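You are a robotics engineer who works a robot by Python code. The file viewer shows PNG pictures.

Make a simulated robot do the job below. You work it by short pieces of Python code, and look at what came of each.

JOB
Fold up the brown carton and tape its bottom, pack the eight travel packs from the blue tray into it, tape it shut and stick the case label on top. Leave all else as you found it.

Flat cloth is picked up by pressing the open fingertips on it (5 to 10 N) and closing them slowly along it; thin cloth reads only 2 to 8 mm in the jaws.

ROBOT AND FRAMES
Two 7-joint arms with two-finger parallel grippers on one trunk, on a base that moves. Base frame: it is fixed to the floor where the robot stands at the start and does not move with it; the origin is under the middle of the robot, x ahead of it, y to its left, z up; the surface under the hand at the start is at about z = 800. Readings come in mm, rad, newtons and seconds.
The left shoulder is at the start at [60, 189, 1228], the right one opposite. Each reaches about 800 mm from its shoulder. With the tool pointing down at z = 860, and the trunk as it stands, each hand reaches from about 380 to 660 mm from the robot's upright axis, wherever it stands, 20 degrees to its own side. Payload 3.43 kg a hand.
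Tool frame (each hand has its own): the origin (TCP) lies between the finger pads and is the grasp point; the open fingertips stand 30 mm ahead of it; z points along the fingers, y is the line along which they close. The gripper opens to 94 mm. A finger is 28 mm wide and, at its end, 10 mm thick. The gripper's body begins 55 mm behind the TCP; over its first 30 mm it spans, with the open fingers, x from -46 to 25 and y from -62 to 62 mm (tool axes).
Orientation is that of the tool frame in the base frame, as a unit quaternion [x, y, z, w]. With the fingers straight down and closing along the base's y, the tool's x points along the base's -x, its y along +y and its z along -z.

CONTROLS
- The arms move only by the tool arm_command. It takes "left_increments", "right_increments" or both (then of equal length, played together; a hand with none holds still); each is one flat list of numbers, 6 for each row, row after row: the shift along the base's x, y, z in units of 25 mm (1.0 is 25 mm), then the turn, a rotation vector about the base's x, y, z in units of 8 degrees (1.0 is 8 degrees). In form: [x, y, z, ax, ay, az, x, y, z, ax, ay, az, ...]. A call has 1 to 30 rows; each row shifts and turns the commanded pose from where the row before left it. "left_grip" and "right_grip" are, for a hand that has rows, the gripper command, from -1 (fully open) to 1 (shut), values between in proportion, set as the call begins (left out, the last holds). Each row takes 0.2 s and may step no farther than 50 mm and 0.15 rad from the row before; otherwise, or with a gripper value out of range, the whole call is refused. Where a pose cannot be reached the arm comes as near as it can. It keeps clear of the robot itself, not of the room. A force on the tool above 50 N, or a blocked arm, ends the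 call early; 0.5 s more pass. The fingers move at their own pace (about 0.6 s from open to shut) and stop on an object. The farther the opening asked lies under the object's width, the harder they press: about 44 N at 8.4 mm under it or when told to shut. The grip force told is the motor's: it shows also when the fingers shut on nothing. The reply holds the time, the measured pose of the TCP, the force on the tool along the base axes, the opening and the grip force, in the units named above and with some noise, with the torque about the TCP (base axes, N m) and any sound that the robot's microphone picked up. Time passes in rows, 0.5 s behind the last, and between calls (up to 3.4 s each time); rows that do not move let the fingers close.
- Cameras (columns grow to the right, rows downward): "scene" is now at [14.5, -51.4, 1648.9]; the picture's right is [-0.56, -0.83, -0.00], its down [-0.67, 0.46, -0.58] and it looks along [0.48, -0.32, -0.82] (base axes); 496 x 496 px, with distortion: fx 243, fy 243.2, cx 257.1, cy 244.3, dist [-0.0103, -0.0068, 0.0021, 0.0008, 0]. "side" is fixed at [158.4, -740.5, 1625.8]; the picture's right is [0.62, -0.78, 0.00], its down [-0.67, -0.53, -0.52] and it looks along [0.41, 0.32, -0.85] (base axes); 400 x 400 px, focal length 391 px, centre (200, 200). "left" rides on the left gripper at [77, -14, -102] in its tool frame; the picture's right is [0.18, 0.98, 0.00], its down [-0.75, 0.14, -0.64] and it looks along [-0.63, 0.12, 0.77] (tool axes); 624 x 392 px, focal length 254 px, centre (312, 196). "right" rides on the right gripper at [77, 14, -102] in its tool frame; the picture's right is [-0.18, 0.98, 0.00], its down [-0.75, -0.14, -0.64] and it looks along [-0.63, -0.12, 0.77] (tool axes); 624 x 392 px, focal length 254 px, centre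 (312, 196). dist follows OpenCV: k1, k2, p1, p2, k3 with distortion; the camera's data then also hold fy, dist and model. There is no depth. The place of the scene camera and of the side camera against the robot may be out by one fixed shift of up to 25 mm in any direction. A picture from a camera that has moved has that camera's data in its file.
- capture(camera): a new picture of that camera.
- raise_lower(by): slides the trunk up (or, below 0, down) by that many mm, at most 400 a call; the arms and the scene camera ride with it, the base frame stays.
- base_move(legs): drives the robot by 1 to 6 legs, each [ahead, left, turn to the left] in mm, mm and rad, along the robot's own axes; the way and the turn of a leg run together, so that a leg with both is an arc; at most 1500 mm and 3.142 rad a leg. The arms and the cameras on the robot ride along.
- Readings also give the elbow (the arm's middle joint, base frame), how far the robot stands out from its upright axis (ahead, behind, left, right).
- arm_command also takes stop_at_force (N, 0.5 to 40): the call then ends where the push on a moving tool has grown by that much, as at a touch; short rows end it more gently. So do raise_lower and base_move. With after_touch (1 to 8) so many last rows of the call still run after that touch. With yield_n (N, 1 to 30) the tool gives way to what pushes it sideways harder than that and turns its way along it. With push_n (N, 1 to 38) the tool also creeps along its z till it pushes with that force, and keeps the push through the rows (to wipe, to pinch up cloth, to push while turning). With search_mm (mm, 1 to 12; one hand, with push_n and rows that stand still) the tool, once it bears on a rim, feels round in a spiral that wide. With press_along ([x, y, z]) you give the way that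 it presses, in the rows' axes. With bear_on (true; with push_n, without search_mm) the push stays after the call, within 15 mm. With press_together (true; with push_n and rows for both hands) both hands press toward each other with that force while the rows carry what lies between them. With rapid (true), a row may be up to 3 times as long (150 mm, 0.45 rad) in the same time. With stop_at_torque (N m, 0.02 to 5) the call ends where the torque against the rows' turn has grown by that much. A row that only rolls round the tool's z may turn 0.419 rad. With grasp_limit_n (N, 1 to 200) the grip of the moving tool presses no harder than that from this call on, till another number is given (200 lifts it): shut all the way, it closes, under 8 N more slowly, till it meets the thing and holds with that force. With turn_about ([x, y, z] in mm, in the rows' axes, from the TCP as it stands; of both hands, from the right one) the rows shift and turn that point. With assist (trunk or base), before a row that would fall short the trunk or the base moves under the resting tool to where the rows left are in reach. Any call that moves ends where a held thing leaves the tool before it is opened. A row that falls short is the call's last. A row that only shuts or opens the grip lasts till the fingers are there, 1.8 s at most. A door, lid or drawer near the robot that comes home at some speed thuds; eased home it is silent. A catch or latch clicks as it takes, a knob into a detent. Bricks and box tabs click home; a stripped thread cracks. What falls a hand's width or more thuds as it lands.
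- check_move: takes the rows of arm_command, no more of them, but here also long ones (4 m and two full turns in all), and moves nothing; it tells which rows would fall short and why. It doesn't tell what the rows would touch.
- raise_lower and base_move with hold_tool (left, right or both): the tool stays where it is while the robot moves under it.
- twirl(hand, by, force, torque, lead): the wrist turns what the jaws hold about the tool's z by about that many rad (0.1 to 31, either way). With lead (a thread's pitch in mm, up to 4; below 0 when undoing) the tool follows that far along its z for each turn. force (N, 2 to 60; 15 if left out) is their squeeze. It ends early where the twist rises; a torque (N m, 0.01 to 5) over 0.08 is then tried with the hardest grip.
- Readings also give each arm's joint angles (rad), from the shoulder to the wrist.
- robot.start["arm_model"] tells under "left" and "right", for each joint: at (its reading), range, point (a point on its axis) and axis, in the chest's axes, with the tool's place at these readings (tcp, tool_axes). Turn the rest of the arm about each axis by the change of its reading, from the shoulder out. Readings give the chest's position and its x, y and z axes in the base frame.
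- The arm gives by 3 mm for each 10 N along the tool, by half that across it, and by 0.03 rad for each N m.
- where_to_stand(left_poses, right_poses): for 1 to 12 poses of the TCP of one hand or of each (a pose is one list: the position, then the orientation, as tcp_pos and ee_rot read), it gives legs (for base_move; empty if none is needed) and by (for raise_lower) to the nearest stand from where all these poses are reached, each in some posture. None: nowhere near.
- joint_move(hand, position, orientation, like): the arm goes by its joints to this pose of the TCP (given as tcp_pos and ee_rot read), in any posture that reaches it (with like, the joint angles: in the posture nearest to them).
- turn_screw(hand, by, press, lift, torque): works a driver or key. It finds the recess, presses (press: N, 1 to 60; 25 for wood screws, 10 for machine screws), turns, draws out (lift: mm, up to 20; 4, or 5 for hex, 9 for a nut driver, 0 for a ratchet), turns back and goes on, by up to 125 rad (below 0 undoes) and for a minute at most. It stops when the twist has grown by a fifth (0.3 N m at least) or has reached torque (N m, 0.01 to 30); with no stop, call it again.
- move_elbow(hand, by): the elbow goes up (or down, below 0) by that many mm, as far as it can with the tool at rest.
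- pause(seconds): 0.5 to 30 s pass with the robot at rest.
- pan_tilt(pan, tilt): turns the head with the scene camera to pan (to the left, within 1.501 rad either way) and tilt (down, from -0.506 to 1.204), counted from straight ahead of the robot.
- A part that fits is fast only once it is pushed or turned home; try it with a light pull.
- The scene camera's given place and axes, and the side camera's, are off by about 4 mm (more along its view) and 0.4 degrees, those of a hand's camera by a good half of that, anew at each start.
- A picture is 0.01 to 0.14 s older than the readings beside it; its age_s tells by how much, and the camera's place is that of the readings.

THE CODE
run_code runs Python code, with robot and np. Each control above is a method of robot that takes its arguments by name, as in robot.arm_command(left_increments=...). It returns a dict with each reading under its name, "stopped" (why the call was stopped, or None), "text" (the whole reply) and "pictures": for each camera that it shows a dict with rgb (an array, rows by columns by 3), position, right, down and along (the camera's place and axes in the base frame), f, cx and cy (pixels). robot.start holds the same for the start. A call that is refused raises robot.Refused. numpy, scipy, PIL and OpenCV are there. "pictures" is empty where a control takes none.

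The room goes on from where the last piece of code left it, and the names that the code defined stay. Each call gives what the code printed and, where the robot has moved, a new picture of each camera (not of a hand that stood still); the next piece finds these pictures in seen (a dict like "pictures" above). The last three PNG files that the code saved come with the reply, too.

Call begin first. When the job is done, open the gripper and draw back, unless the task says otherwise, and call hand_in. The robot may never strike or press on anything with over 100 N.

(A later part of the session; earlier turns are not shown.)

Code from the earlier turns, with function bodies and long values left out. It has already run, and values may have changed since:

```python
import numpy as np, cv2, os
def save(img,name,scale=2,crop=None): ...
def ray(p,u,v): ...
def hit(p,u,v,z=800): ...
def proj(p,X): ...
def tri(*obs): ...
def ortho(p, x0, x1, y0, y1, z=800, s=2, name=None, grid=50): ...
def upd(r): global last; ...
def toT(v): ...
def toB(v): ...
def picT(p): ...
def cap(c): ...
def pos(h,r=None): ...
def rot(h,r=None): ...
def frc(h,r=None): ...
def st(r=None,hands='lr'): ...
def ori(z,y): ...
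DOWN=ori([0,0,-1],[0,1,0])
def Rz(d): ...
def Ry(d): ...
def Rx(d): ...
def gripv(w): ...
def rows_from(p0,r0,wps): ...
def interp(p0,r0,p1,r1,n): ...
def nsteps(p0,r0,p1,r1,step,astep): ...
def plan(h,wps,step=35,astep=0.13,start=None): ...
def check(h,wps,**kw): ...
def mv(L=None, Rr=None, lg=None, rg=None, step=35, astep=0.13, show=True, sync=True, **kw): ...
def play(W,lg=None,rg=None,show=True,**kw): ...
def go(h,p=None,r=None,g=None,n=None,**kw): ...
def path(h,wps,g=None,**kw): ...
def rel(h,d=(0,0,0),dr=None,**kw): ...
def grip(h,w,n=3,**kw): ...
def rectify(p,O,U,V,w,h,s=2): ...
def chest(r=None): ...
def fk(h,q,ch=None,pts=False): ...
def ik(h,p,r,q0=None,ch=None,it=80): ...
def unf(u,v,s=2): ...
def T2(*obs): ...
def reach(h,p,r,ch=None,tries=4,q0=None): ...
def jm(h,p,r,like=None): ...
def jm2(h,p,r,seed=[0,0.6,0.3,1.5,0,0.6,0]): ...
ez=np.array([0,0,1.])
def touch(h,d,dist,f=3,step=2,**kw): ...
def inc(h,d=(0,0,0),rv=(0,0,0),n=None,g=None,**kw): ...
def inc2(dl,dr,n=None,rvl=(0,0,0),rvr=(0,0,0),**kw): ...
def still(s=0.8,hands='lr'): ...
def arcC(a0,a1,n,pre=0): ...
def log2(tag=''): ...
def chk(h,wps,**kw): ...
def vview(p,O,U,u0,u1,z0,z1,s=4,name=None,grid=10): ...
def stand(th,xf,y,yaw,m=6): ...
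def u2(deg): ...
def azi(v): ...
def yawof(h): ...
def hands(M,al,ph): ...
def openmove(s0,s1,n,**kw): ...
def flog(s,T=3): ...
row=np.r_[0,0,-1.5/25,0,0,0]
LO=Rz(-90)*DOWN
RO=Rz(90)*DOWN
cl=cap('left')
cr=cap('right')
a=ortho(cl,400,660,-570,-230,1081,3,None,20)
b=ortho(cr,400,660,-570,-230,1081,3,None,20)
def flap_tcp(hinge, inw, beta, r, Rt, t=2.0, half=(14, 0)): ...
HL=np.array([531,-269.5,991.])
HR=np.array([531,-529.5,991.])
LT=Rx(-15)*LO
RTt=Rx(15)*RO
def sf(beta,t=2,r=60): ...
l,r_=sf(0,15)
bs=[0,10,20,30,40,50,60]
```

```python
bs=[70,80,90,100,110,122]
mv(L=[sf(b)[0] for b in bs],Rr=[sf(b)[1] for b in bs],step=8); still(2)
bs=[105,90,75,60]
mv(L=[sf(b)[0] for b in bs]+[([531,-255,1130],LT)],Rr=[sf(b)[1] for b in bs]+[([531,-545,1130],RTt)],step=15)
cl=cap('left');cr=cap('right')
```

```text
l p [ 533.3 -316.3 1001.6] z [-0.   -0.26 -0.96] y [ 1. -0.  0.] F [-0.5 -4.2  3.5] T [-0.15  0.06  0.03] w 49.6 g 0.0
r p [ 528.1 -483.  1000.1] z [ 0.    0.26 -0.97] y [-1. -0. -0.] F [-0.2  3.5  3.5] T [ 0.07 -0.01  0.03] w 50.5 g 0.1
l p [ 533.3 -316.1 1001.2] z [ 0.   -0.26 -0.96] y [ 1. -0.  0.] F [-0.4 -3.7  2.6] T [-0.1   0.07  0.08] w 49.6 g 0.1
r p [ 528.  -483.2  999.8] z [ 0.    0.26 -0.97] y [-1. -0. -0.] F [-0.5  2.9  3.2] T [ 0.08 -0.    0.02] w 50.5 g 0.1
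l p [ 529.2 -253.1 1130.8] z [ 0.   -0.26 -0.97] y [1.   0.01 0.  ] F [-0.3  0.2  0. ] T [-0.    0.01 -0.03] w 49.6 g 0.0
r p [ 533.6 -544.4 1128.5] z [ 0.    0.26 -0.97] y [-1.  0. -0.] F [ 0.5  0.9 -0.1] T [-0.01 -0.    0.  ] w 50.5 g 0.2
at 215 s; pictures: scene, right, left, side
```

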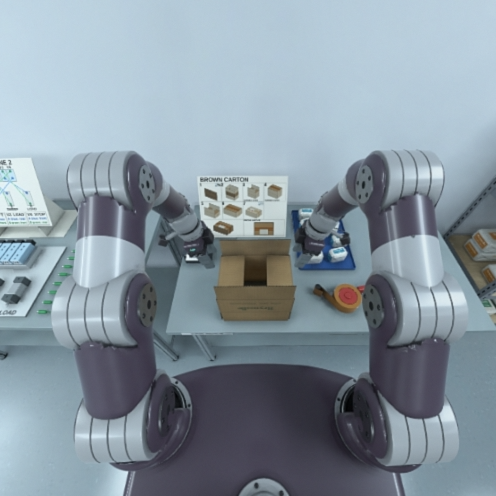

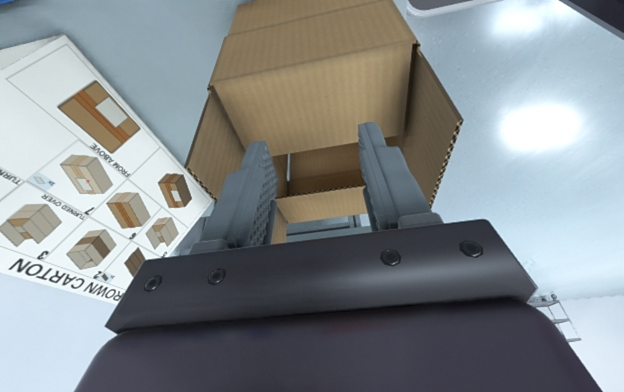

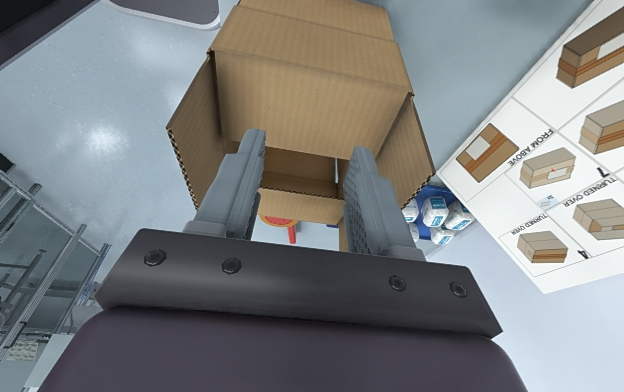

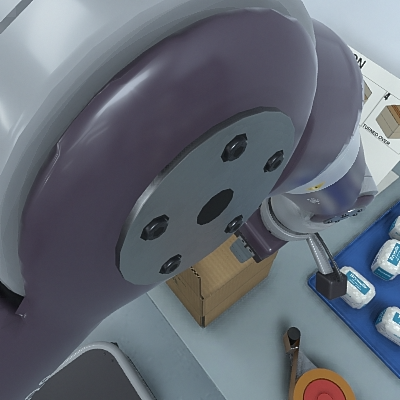

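```python
def overlay(p,segs,s=2,col=(255,0,0),im=None):
    if im is None: im=cv2.resize(np.ascontiguousarray(p['rgb']),None,fx=s,fy=s,interpolation=cv2.INTER_CUBIC)
    for a,b in segs:
        X=np.linspace(np.array(a,float),np.array(b,float),12)
        X=X[(X-p['position'])@p['along']>15]
        if len(X)<2: continue
        uv=np.clip(proj(p,X)*s,-5000,5000)
        cv2.polylines(im,[np.round(uv*16).astype(np.int32)],False,col,1,cv2.LINE_AA,4)
    return im
def boxsegs(c,yaw=0,z0=890,z1=995,bs=(90,90),bl=(0,0),W=182,L=262,fl=90,dz=3.5):
    a=u2(yaw);b=u2(yaw+90);c=np.array([c[0],c[1],0.]);S=[]
    K=[c+sx*W/2*a+sy*L/2*b for sx,sy in ((1,1),(1,-1),(-1,-1),(-1,1))]
    for i in range(4):
        S+=[(K[i]+ez*z0,K[i]+ez*z1),(K[i]+ez*z0,K[(i+1)%4]+ez*z0)]
    def fq(h,ax,inw,hw,be):
        f=inw*np.sin(np.radians(be))+ez*np.cos(np.radians(be))
        Q=[h+ax*hw,h-ax*hw,h-ax*hw+f*fl,h+ax*hw+f*fl]
        return [(Q[i],Q[(i+1)%4]) for i in range(4)]
    if bs is not None:
        for sg,be in zip((1,-1),bs): S+=fq(c+sg*L/2*b+ez*(z1-dz),a,-sg*b,W/2-4,be)
    for sg,be in zip((-1,1),bl): S+=fq(c+sg*W/2*a+ez*z1,b,-sg*a,L/2-3,be)
    return S
def hitplane(p,u,v,P0,n):
    o,d=ray(p,u,v); return o+d*((np.array(P0)-o)@n)/(d@n)
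sg=boxsegs((531,-399.5),bs=(80,80))
save(overlay(cl,sg),'a.png',1);save(overlay(cr,sg),'b.png',1)
```

```text
at 215 s; pictures: a.png, b.png
```

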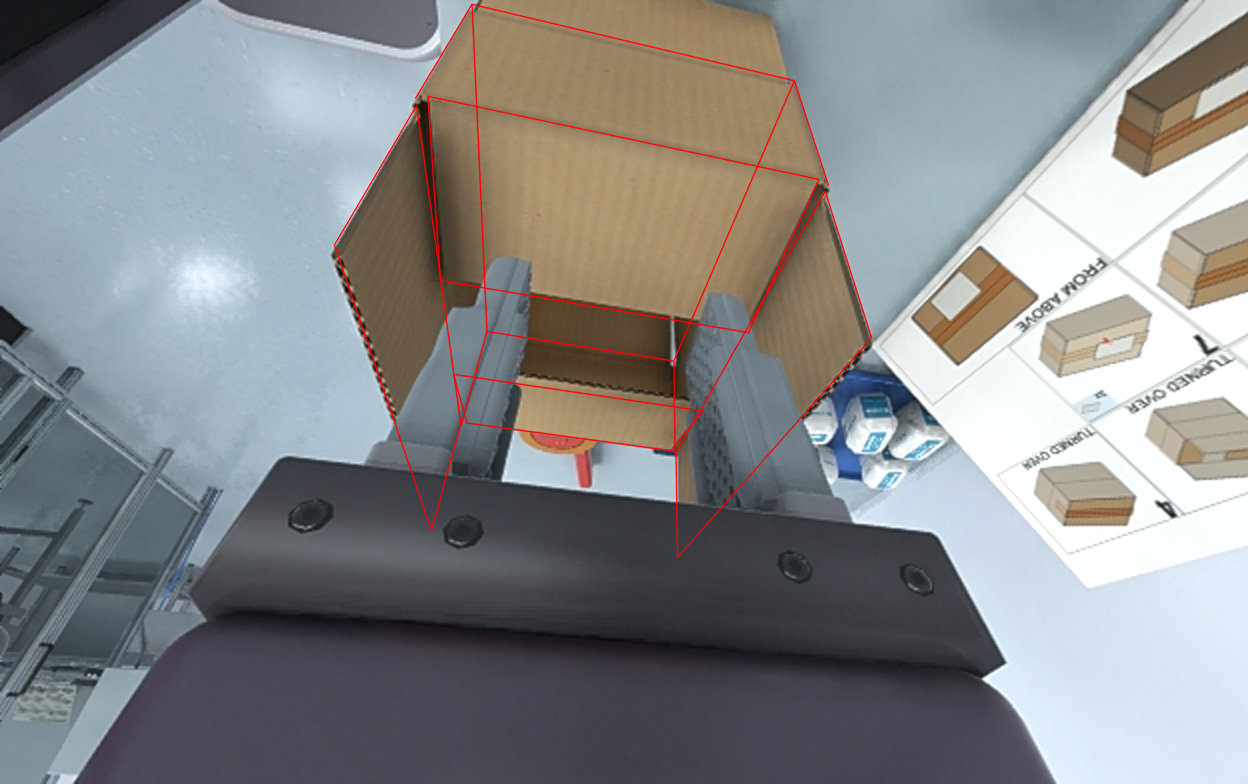

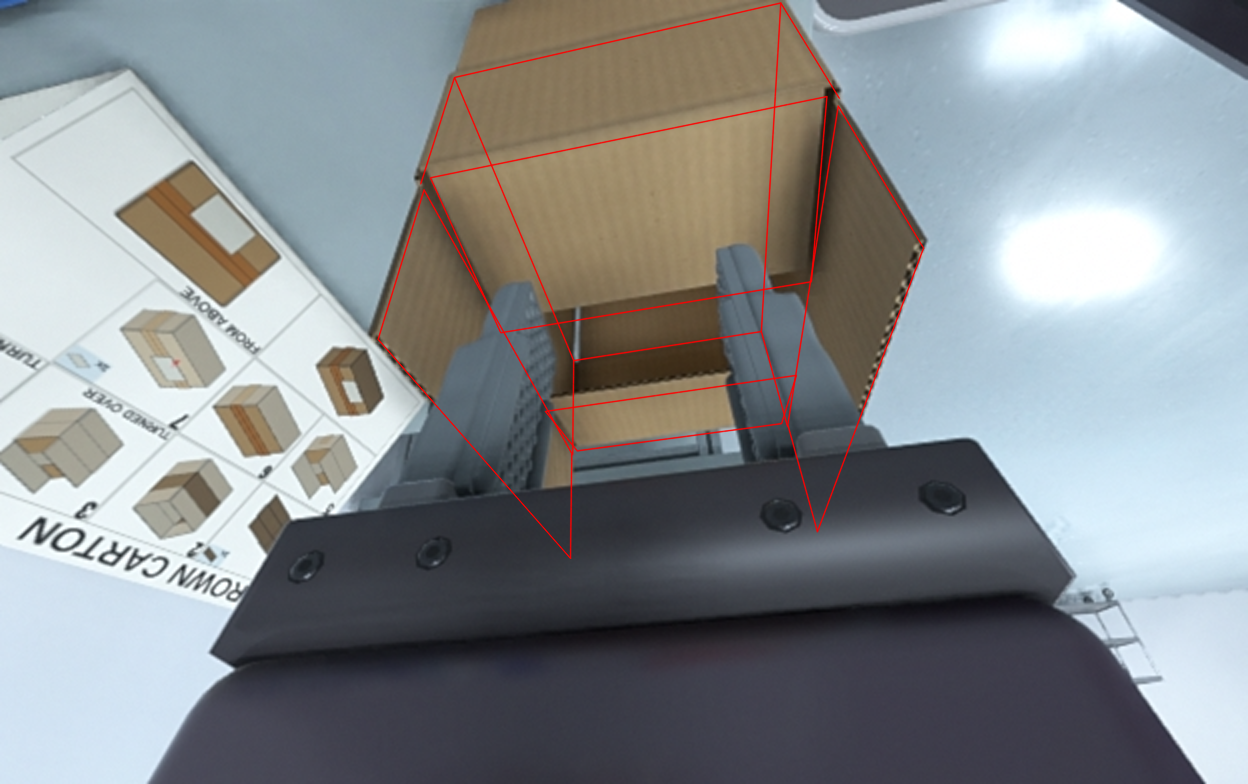

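```python
r=upd(robot.raise_lower(by=40)); st()
HFar=np.array([622,-392,995.]);HNear=np.array([440,-408,995.])
LT2=Ry(-5)*Rx(-35)*LO; RT2=Ry(-10)*Rx(35)*RO
def lf(beta,t=1,r=60): return (flap_tcp(HFar,[-1,0,0],beta,r,LT2,t,(14,10)),LT2),(flap_tcp(HNear,[1,0,0],beta,r,RT2,t,(14,10)),RT2)
for b in (0,30,60,90): print(b,lf(b)[0][0],lf(b)[1][0])
l,r_=lf(0,15)
print(check('left',[(l[0]+[0,0,70],LT2),l]+[lf(b)[0] for b in (30,60,90)]))
print(check('right',[(r_[0]+[0,0,70],RT2),r_]+[lf(b)[1] for b in (30,60,90)]))
```

```text
l p [ 529.6 -253.6 1169.7] z [ 0.   -0.25 -0.97] y [1.   0.01 0.  ] F [-0.2 -0.1  0.6] T [0.05 0.02 0.01] w 49.6 g 0.0
r p [ 534.2 -544.7 1169.7] z [-0.    0.26 -0.97] y [-1. -0.  0.] F [ 0.3  1.  -0.2] T [ 0.01  0.02 -0.02] w 50.5 g 0.0
0 [ 631.52 -392.   1085.18] [ 423.49 -408.   1098.2 ]
30 [ 593.57 -392.   1091.92] [ 460.04 -408.   1088.94]
60 [ 566.55 -392.   1065.63] [ 487.06 -408.   1062.65]
90 [ 556.3  -392.   1029.35] [ 491.36 -408.   1029.85]
every row is in reach
every row is in reach
at 216 s; pictures: scene, right, left, side
```

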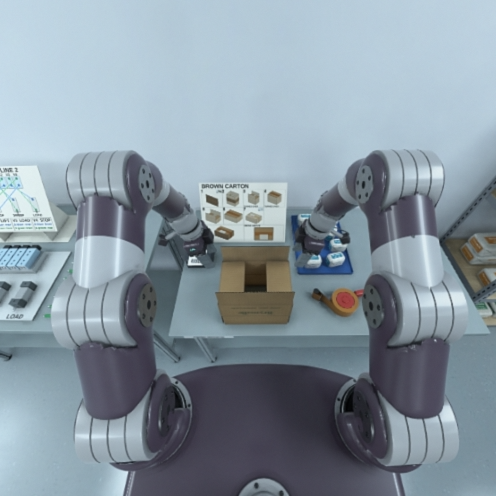

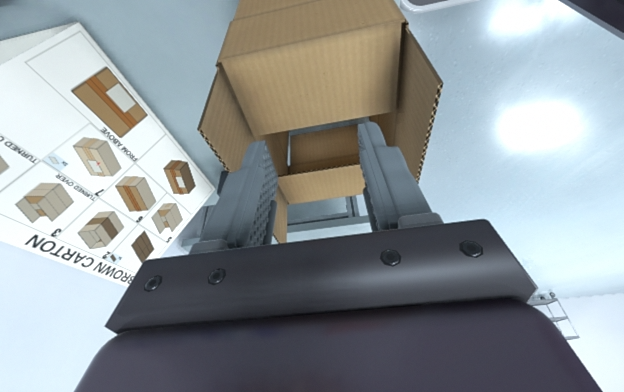

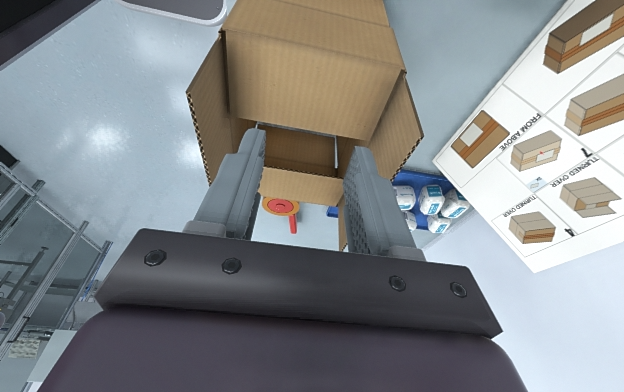

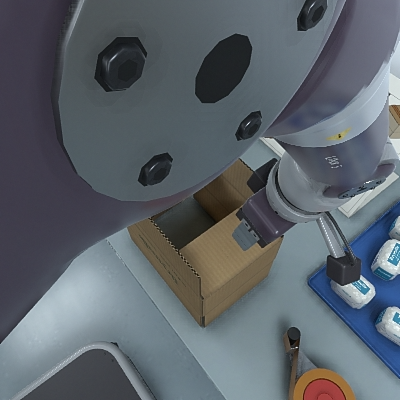

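```python
def lf(beta,t=1,r=60):
    off=np.interp(beta,[0,25,60],[9,9,23])
    return (flap_tcp([622,-400+off,995],[-1,0,0],beta,r,LT2,t,(14,10)),LT2),(flap_tcp([440,-400-off,995],[1,0,0],beta,r,RT2,t,(14,10)),RT2)
l,r_=lf(0,15)
mv(L=[(l[0]+[0,30,75],LT2),l],Rr=[(r_[0]+[0,-30,70],RT2),r_],lg=0,rg=0,step=20)
bs=[0,10,20,30,40,50,60]
mv(L=[lf(b)[0] for b in bs],Rr=[lf(b)[1] for b in bs],step=8,stop_at_force=10); still(1)
```

```text
l p [ 644.2 -391.2 1084.9] z [ 0.07 -0.57 -0.82] y [ 1.   -0.01  0.09] F [ 0.7 -0.4  0. ] T [ 0.    0.   -0.03] w 0.1 g 30.9
r p [ 409.3 -410.1 1097.5] z [ 0.15  0.57 -0.81] y [-0.99  0.01 -0.17] F [-0.3  0.3 -0.1] T [ 0.03 -0.02 -0.02] w 0.1 g 32.4
l p [ 605.4 -389.7 1097.4] z [ 0.08 -0.57 -0.81] y [1.   0.01 0.1 ] F [ 6.3  0.9 -0.3] T [ 0.03 -0.19  0.04] w 0.1 g 30.7
r p [ 450.7 -407.1 1092.1] z [ 0.13  0.57 -0.81] y [-0.99 -0.01 -0.16] F [-6.1 -1.5  1.7] T [-0.    0.18  0.02] w 0.1 g 31.9
STOPPED stopped in row 9 (right hand): the force on the tool changed by as much as was asked; the commanded pose now lies on the row's line, as far along as the tool got
l p [ 605.1 -390.3 1097.4] z [ 0.08 -0.57 -0.81] y [1.   0.01 0.1 ] F [ 7.   1.  -0.2] T [ 0.03 -0.17  0.04] w 0.1 g 30.5
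r p [ 449.8 -407.2 1091.5] z [ 0.13  0.57 -0.81] y [-0.99 -0.01 -0.17] F [-5.2 -1.   1.2] T [-0.02  0.13  0.01] w 0.1 g 31.6
at 223 s; pictures: scene, right, left, side
```

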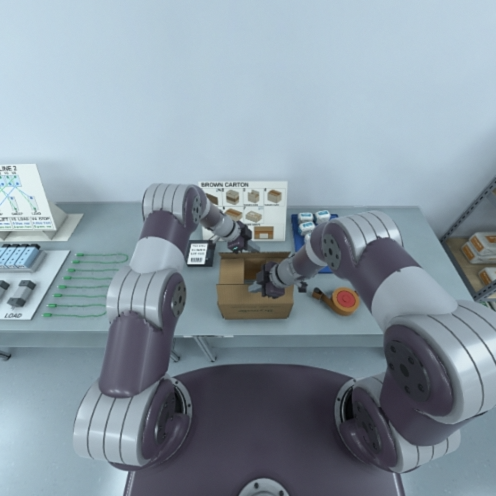

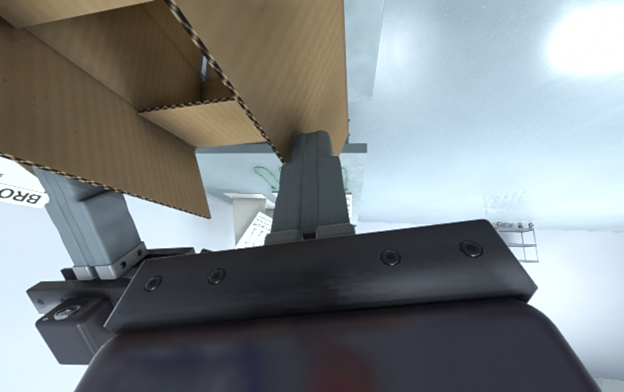

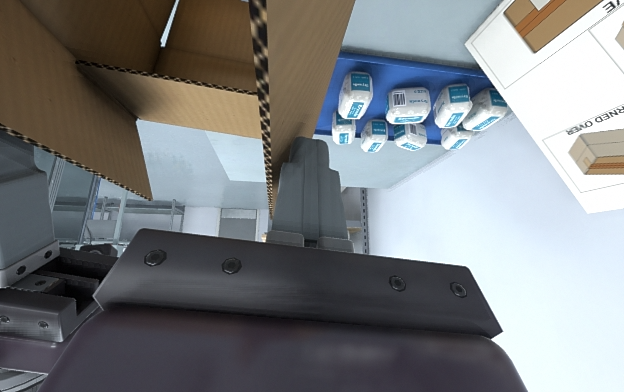

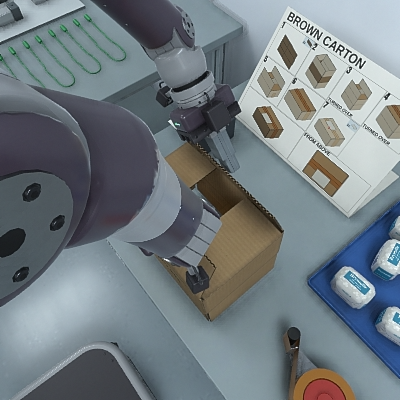

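```python
cl=picT(seen['left']);cr=picT(seen['right'])
sg=boxsegs((531,-399.5),bs=(87,87),bl=(20,20))
save(overlay(cl,sg,3)[:700,:1100],'a.png',1);save(overlay(cr,sg,3)[:700,:1200],'b.png',1)
```

```text
at 223 s; pictures: a.png, b.png
```

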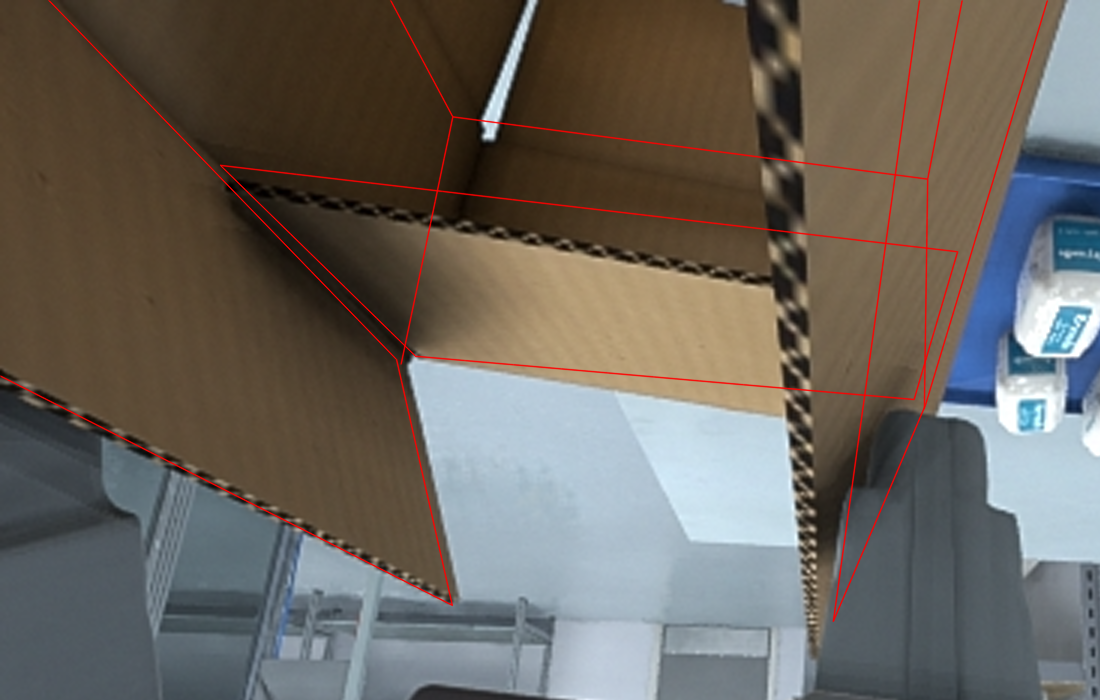

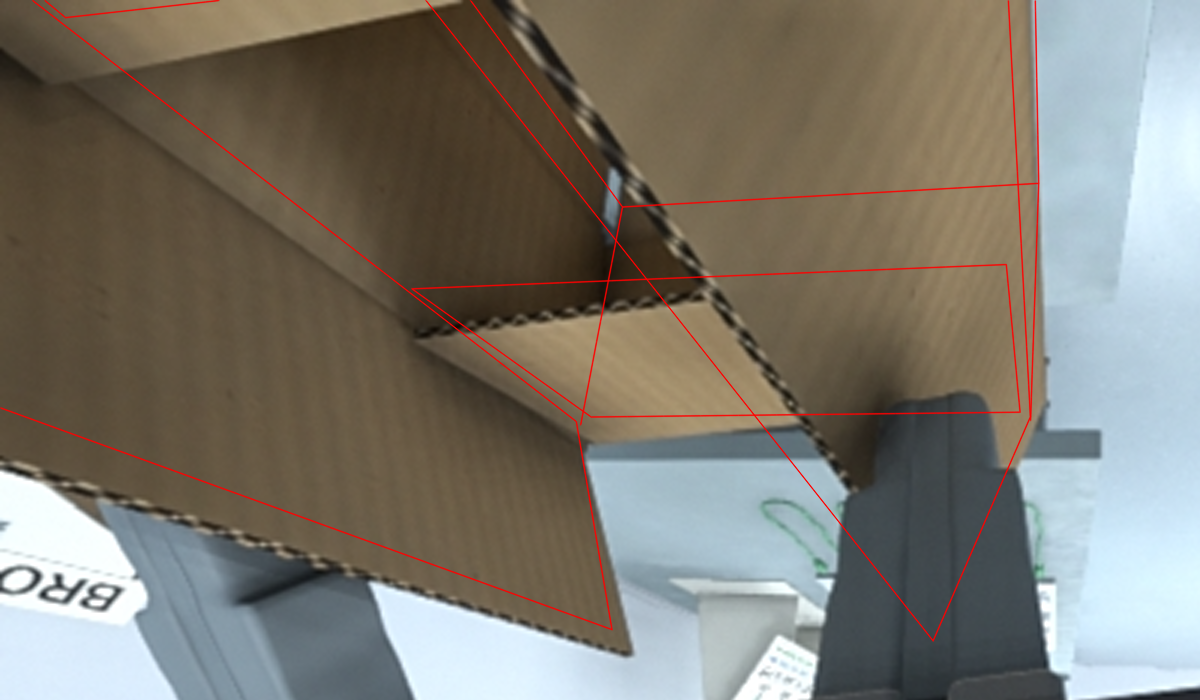

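```python
l,r_=lf(0,15)
mv(L=[lf(10)[0],lf(0)[0],l,(l[0]+[0,30,75],LT2)],Rr=[lf(10)[1],lf(0)[1],r_,(r_[0]+[0,-30,70],RT2)],step=10)
mv(L=[([531,-255,1150],LT)],Rr=[([531,-545,1150],RTt)],lg=50,rg=50)
cl=cap('left');cr=cap('right')
sg=boxsegs((531,-399.5),bs=(84,84))
save(overlay(cl,sg)[:520,200:1000],'a.png',1);save(overlay(cr,sg)[:520,200:1000],'b.png',1)
```

```text
l p [ 645.7 -360.8 1160. ] z [ 0.06 -0.57 -0.82] y [ 1.   -0.    0.08] F [ 0.5 -0.1  0.4] T [ 0.06 -0.02  0.04] w 0.1 g 30.6
r p [ 410.1 -440.6 1171. ] z [ 0.15  0.57 -0.81] y [-0.98  0.01 -0.18] F [-0.1  0.9  0.2] T [-0.02 -0.03  0.02] w 0.1 g 32.0
l p [ 530.3 -254.2 1149. ] z [-0.   -0.26 -0.97] y [ 1. -0.  0.] F [-0.2  0.6 -0.2] T [ 0.01 -0.02  0.01] w 50.1 g 0.1
r p [ 529.8 -542.9 1151.6] z [-0.    0.26 -0.97] y [-1.  0.  0.] F [0.  1.1 0.3] T [ 0.02 -0.03  0.01] w 49.9 g 0.0
at 229 s; pictures: scene, right, left, side, a.png, b.png
```

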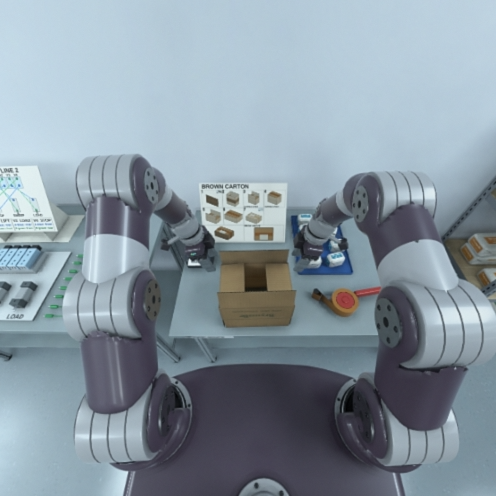

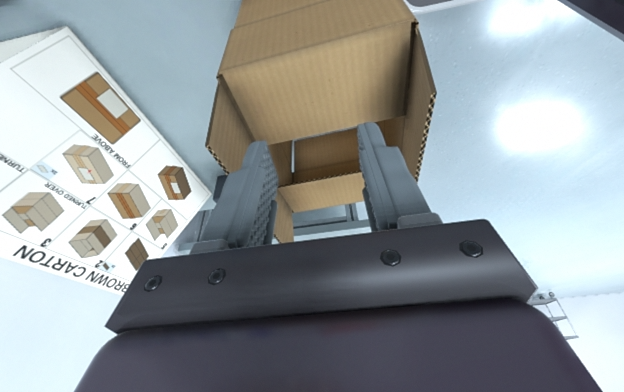

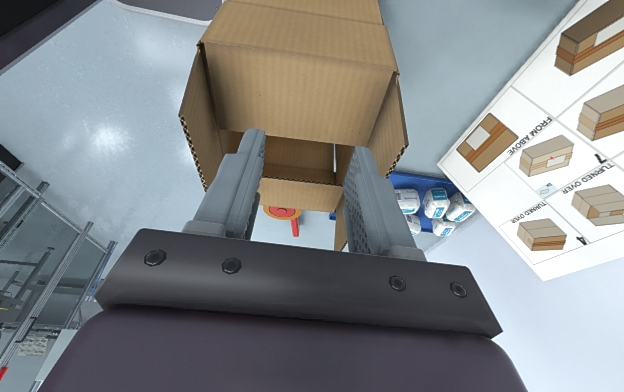

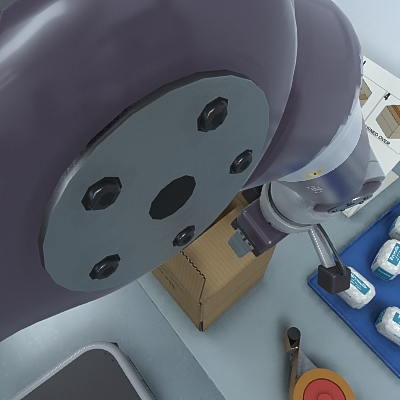

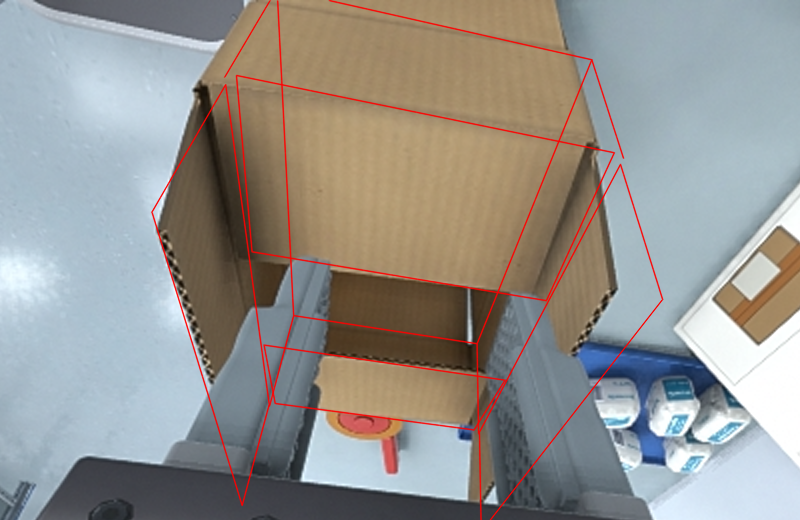

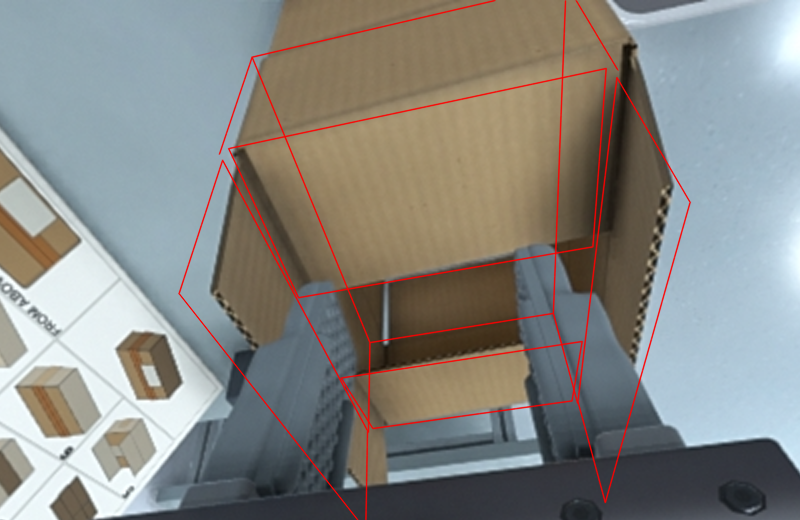

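```python
for n,p,u,v in (('NL',cl,397,88),('FL',cl,794,143),('FR',cr,434,149),('NR',cr,832,44)):
    print(n,hit(p,u/2,v/2,994.5))
for n,p,u,v in (('NL tip',cl,359,229),('FL tip',cl,816,289),('FR tip',cr,411,291),('NR tip',cr,872,186)):
    print(n,hit(p,u/2,v/2,1083))
```

```text
NL [ 427.25 -275.85  994.5 ]
FL [ 605.82 -264.7   994.5 ]
FR [ 614.31 -530.97  994.5 ]
NR [ 435.05 -539.15  994.5 ]
NL tip [ 439.66 -280.13 1083.  ]
FL tip [ 604.42 -272.21 1083.  ]
FR tip [ 611.34 -524.2  1083.  ]
NR tip [ 446.15 -533.38 1083.  ]
at 229 s; pictures: none, as the robot has not moved
```

```python
BC=np.array([520.5,-402.7,0]); BY=2.4
def bf(v): return BC+Rz(BY).apply(v)
def inbox(w): return (bf(w[0]),Rz(BY)*w[1])
def sf(beta,t=2,r=60): return inbox((flap_tcp([0,130,991],[0,-1,0],beta,r,LT,t),LT)),inbox((flap_tcp([0,-130,991],[0,1,0],beta,r,RTt,t),RTt))
l,r_=sf(75)
mv(L=[(l[0]+[0,0,70],l[1]),l],Rr=[(r_[0]+[0,0,70],r_[1]),r_],step=20)
bs=[85,95,105,115,123,131]
mv(L=[sf(b)[0] for b in bs],Rr=[sf(b)[1] for b in bs],step=8); still(2)
bs=[110,90,70]
mv(L=[sf(b)[0] for b in bs]+[inbox(([0,145,1150],LT))],Rr=[sf(b)[1] for b in bs]+[inbox(([0,-145,1150],RTt))],step=15)
cl=cap('left');cr=cap('right')
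sg=boxsegs(BC,BY,bs=(92,92),bl=(8,2))
save(overlay(cl,sg)[:520,200:1000],'a.png',1);save(overlay(cr,sg)[:520,200:1000],'b.png',1)
```

```text
l p [ 517.1 -326.  1035.6] z [ 0.01 -0.26 -0.97] y [ 1.    0.04 -0.  ] F [-0.3 -1.3  0.2] T [ 0.   -0.01  0.  ] w 50.1 g 0.0
r p [ 524.4 -485.4 1033.8] z [-0.02  0.26 -0.97] y [-1.   -0.04  0.  ] F [0.6 0.4 0.6] T [-0.01  0.03 -0.01] w 49.9 g 0.1
l p [ 517.4 -313.9  997. ] z [ 0.01 -0.26 -0.97] y [ 1.    0.04 -0.  ] F [ 0.2 -3.   4.3] T [-0.09  0.1   0.05] w 50.1 g 0.0
r p [ 525.1 -488.1  996.5] z [-0.    0.26 -0.97] y [-1.   -0.04 -0.01] F [0.1 2.2 3.7] T [ 0.06 -0.01  0.01] w 50.0 g 0.1
l p [ 517.4 -313.8  996.8] z [ 0.01 -0.26 -0.97] y [ 1.    0.04 -0.  ] F [ 0.6 -1.8  3.5] T [-0.04  0.05  0.06] w 50.1 g 0.1
r p [ 524.9 -488.1  996. ] z [-0.    0.26 -0.97] y [-1.   -0.04 -0.01] F [0.2 2.5 3.1] T [ 0.02 -0.03 -0.01] w 50.0 g 0.1
l p [ 513.4 -256.9 1150.5] z [ 0.01 -0.26 -0.97] y [1.   0.04 0.  ] F [-1.2  0.7  0.4] T [-0.01 -0.02  0.04] w 50.1 g 0.1
r p [ 526.7 -548.3 1148.9] z [-0.01  0.25 -0.97] y [-1.   -0.04  0.  ] F [-0.1 -0.2  0. ] T [-0.03  0.02  0.  ] w 49.9 g 0.1
at 239 s; pictures: scene, right, left, side, a.png, b.png
```

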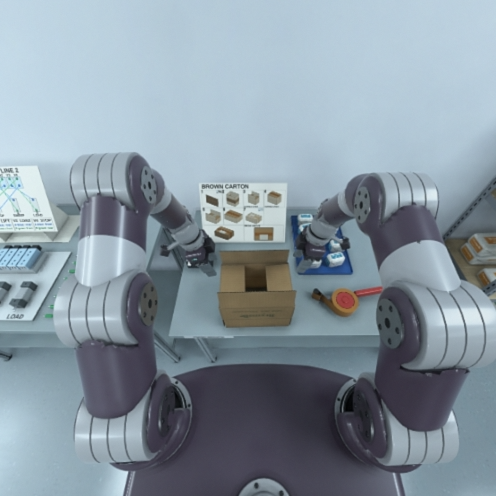

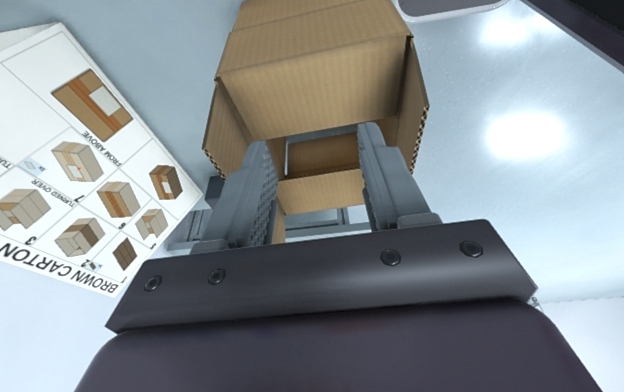

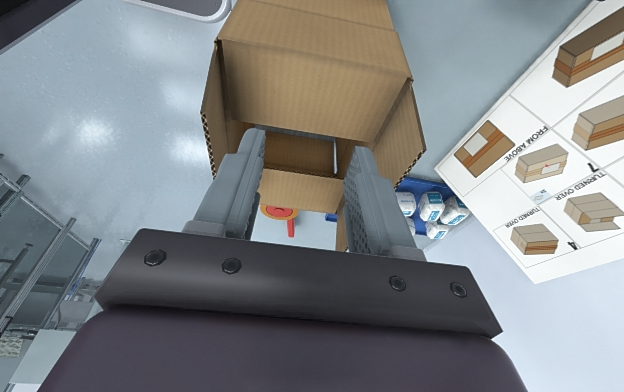

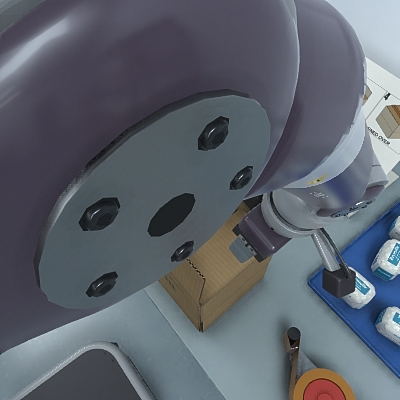

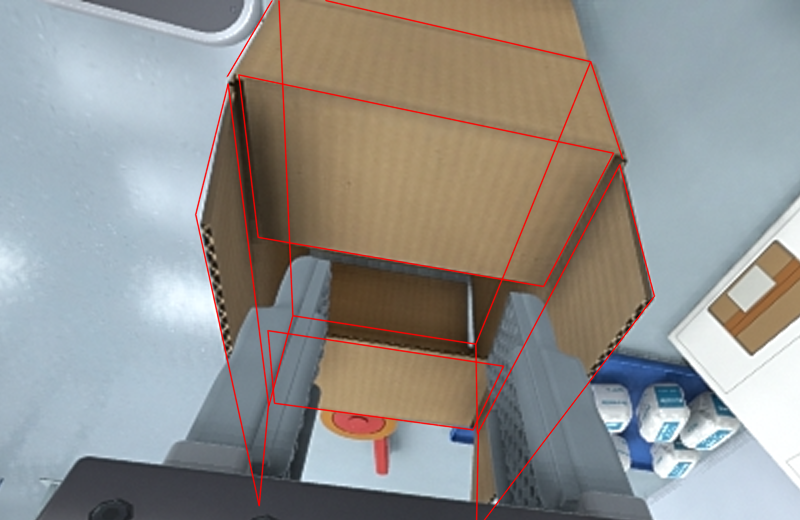

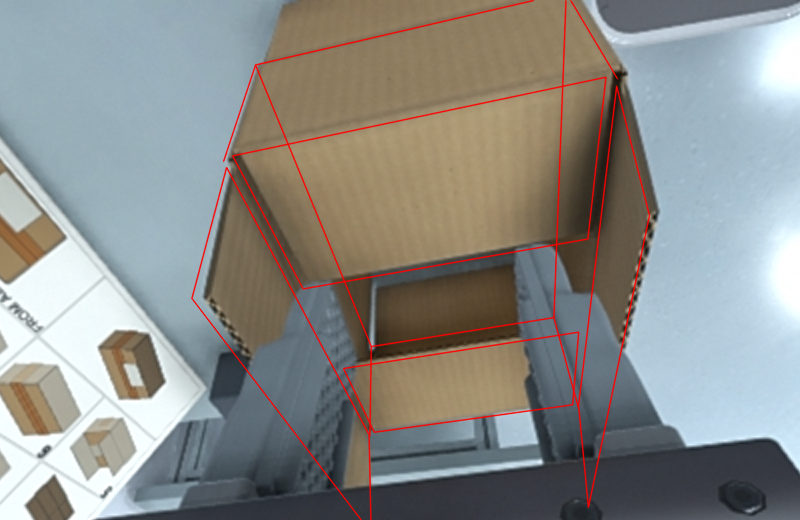

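```python
def corner_on(hinge,inw,beta,r,Rt,cor,t=1.0):
    b=np.radians(beta); inw=np.array(inw,float)
    f=inw*np.sin(b)+ez*np.cos(b); n=-inw*np.cos(b)+ez*np.sin(b)
    return np.array(hinge,float)+f*r+n*t-Rt.apply(cor)
LT2=Ry(-4)*Rx(-35)*LO; RT2=Rx(35)*RO
def lf(beta,t=1,r=64,zh=995):
    off=np.interp(beta,[0,25,60],[6,6,18])
    return inbox((corner_on([91,off,zh],[-1,0,0],beta,r,LT2,[14,-10,30],t),LT2)),inbox((corner_on([-91,-off,zh],[1,0,0],beta,r,RT2,[14,-10,30],t),RT2))
for b in (0,30,60,90): print(b,lf(b)[0][0],lf(b)[1][0])
l,r_=lf(0,12)
mv(L=[(l[0]+[0,30,75],l[1]),l],Rr=[(r_[0]+[0,-30,70],r_[1]),r_],lg=0,rg=0,step=20)
for bs in ([0,10,20],[30,40],[50,60]):
    r=mv(L=[lf(b)[0] for b in bs],Rr=[lf(b)[1] for b in bs],step=8,stop_at_force=12)
    if r['stopped']: break
```

```text
0 [ 619.62 -386.8  1092.22] [ 419.08 -418.7  1091.6 ]
30 [ 587.44 -386.43 1084.15] [ 451.26 -419.07 1083.53]
60 [ 563.24 -377.15 1061.09] [ 475.46 -428.35 1060.47]
90 [ 554.18 -377.53 1029.22] [ 484.53 -427.97 1028.6 ]
l p [ 629.5 -383.1 1091.9] z [ 0.08 -0.57 -0.82] y [1.   0.03 0.07] F [ 0.3 -0.9 -0.5] T [ 0.02 -0.01  0.01] w 0.0 g 32.9
r p [ 408.1 -421.  1093.9] z [-0.03  0.57 -0.82] y [-1.   -0.04  0.  ] F [-0.5  0.3 -0.1] T [ 0.06  0.   -0.02] w 0.0 g 23.8
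l p [ 601.  -390.5 1088.5] z [ 0.08 -0.57 -0.82] y [1.   0.04 0.07] F [ 4.5 -0.4  0.6] T [-0.01 -0.09 -0.01] w 0.0 g 32.7
r p [ 438.8 -417.1 1086.9] z [-0.03  0.57 -0.82] y [-1.   -0.04  0.01] F [-3.3  0.4  1. ] T [0.01 0.13 0.  ] w 0.0 g 24.4
l p [ 579.1 -382.8 1079.8] z [ 0.09 -0.57 -0.81] y [1.   0.05 0.08] F [6.6 0.1 1.8] T [-0.04 -0.23  0.03] w 0.0 g 33.5
r p [ 460.2 -421.5 1077.2] z [-0.03  0.57 -0.82] y [-1.   -0.05  0.  ] F [-7.7  0.5  1.9] T [-0.02  0.17  0.1 ] w 0.0 g 23.8
l p [ 563.  -378.6 1061.7] z [ 0.08 -0.57 -0.82] y [1.   0.04 0.07] F [ 4.4 -4.5  3.5] T [-0.19 -0.11  0.04] w 0.0 g 33.7
r p [ 476.  -426.7 1063. ] z [-0.02  0.58 -0.81] y [-1.   -0.04 -0.01] F [-4.2  4.3  4.1] T [0.19 0.05 0.08] w 0.0 g 23.6
at 247 s; pictures: scene, right, left, side
```

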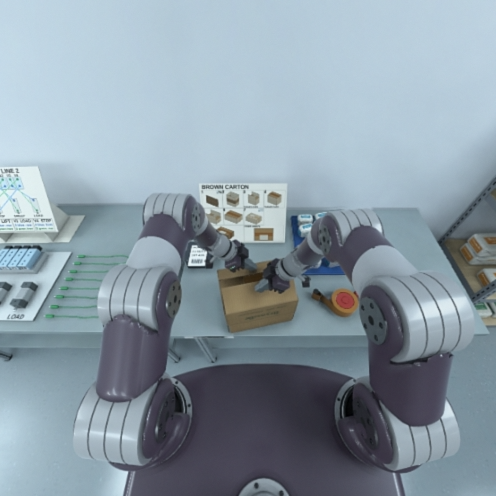

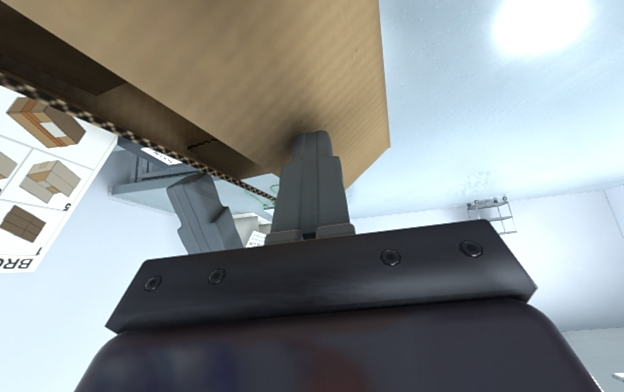

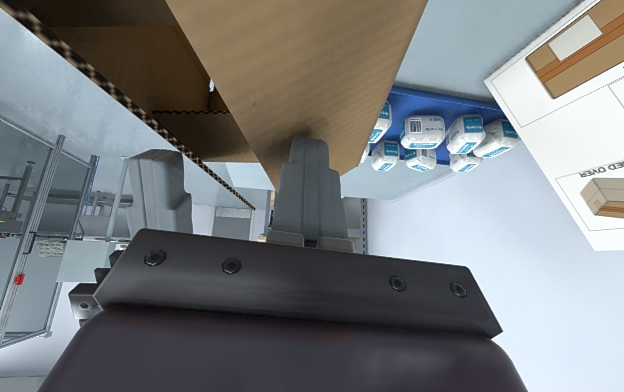

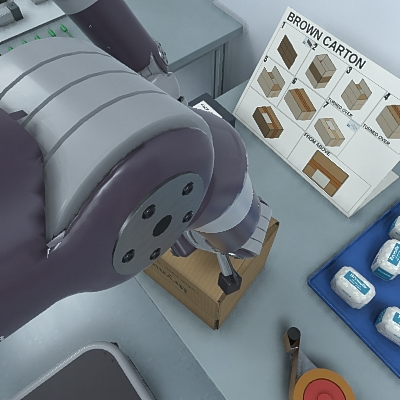

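```python
for b0,b1 in ((60,70),(70,80),(80,86),(86,90)):
    dl=lf(b1)[0][0]-lf(b0)[0][0]; dr=lf(b1)[1][0]-lf(b0)[1][0]
    r=inc2(dl+[0,-0.5,0],dr+[0,0.5,0],n=3,stop_at_force=10)
    if r['stopped']: break
still(1)
```

```text
l p [ 556.1 -379.  1051.6] z [ 0.07 -0.57 -0.82] y [1.   0.04 0.06] F [ 1.8 -1.3  4.6] T [-0.12 -0.02  0.  ] w 0.0 g 32.9
r p [ 483.1 -427.1 1053.9] z [-0.01  0.58 -0.82] y [-1.   -0.04 -0.01] F [-2.1  4.5  6.2] T [0.18 0.01 0.05] w 0.0 g 24.2
l p [ 552.  -379.  1042.3] z [ 0.07 -0.58 -0.81] y [1.   0.04 0.06] F [ 0.5 -4.1  5.9] T [-0.23  0.01  0.06] w 0.0 g 33.2
r p [ 485.9 -425.6 1043.9] z [-0.01  0.58 -0.81] y [-1.   -0.04 -0.01] F [-0.7  4.5  5.8] T [ 0.18 -0.08  0.05] w 0.0 g 23.7
l p [ 551.8 -379.8 1035.9] z [ 0.07 -0.57 -0.82] y [1.   0.04 0.06] F [-0.2 -1.2  5.1] T [-0.12  0.02  0.  ] w 0.0 g 33.6
r p [ 486.8 -426.3 1035.9] z [-0.01  0.58 -0.81] y [-1.   -0.03 -0.01] F [-0.4  4.   5.8] T [ 0.19 -0.04  0.05] w 0.0 g 23.6
l p [ 551.9 -378.7 1029. ] z [ 0.07 -0.57 -0.82] y [1.   0.04 0.06] F [-0.8  0.1  5.1] T [-0.01  0.09 -0.06] w 0.0 g 33.1
r p [ 487.5 -425.2 1032.5] z [-0.01  0.58 -0.82] y [-1.   -0.03 -0.01] F [ 0.3 -0.4  5. ] T [ 0.04 -0.08 -0.06] w 0.0 g 23.8
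l p [ 551.9 -378.7 1028.8] z [ 0.07 -0.57 -0.82] y [1.   0.04 0.06] F [-2.2  0.4  5.5] T [-0.02  0.04 -0.03] w 0.0 g 33.3
r p [ 487.6 -425.2 1032.3] z [-0.01  0.57 -0.82] y [-1.   -0.03 -0.02] F [0.7 0.5 4.6] T [ 0.04 -0.03 -0.03] w 0.0 g 23.9
at 252 s; pictures: scene, right, left, side
```

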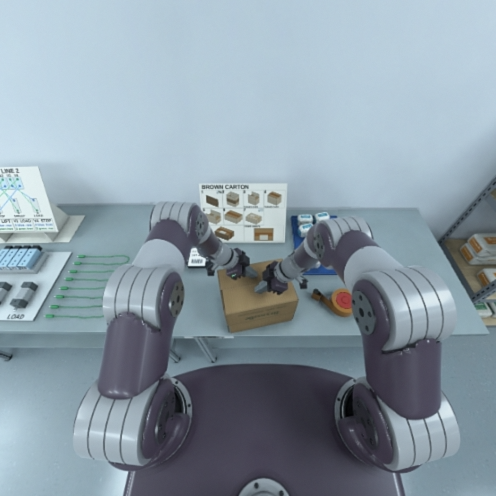

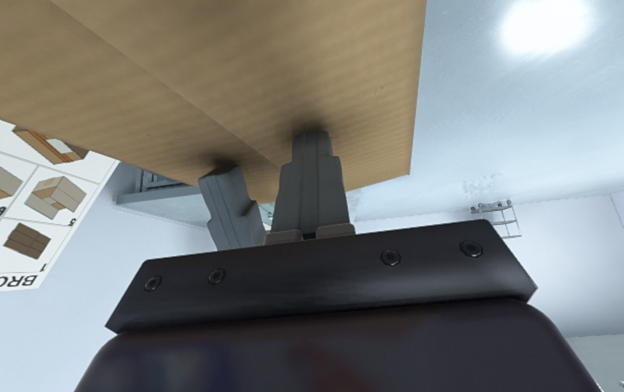

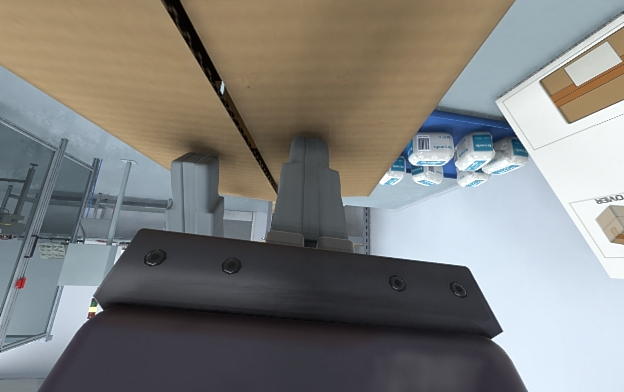

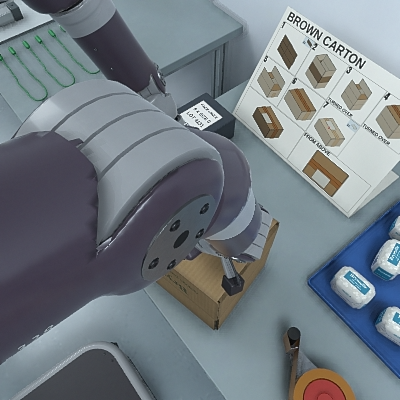

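```python
inc2([0,0,0],[0,0,-3.5],n=3)
for k in range(4):
    inc2([0,0,-1.5],[0,0,-1.5],n=2,show=False); still(0.6)
    if max(frc('left')[2],frc('right')[2])>9: break
still(3)
```

```text
l p [ 552.1 -378.7 1028.6] z [ 0.07 -0.57 -0.82] y [1.   0.04 0.06] F [-2.5 -0.4  4.4] T [-0.03  0.07 -0.02] w 0.0 g 33.1
r p [ 488.5 -425.3 1028.8] z [-0.01  0.58 -0.82] y [-1.   -0.03 -0.02] F [2.4 1.8 5. ] T [ 0.07 -0.04 -0.01] w 0.0 g 24.5
l p [ 552.1 -379.4 1026.7] z [ 0.07 -0.57 -0.82] y [1.   0.04 0.06] F [-3.   1.4  5.3] T [-0.    0.1  -0.01] w 0.0 g 33.9
r p [ 488.  -425.  1028.2] z [-0.01  0.58 -0.82] y [-1.   -0.04 -0.01] F [1.2 1.8 4.7] T [ 0.07 -0.05  0.01] w 0.0 g 24.2
l p [ 551.6 -379.9 1025.1] z [ 0.07 -0.57 -0.82] y [1.   0.04 0.06] F [-0.   0.2  4.7] T [-0.05 -0.01 -0.01] w 0.0 g 33.4
r p [ 488.6 -426.  1026.5] z [-0.01  0.58 -0.82] y [-1.   -0.03 -0.02] F [1.2 2.3 8.8] T [ 0.12 -0.01  0.  ] w 0.0 g 24.1
l p [ 551.3 -380.  1025. ] z [ 0.07 -0.57 -0.82] y [1.   0.04 0.06] F [-0.4  0.   6.7] T [-0.02  0.04 -0.01] w 0.0 g 34.4
r p [ 488.3 -426.  1026.4] z [-0.01  0.58 -0.82] y [-1.   -0.03 -0.02] F [ 0.6 -0.6 12.2] T [ 0.1  -0.02 -0.01] w 0.0 g 24.1
l p [ 551.3 -380.  1025. ] z [ 0.07 -0.57 -0.82] y [1.   0.04 0.06] F [-0.3  1.5  6.7] T [-0.06  0.03 -0.03] w 0.0 g 33.3
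r p [ 488.3 -426.  1026.4] z [-0.01  0.58 -0.82] y [-1.   -0.04 -0.01] F [ 0.1  0.1 11.3] T [ 0.08 -0.    0.03] w 0.0 g 23.7
at 259 s; pictures: scene, right, left, side
```

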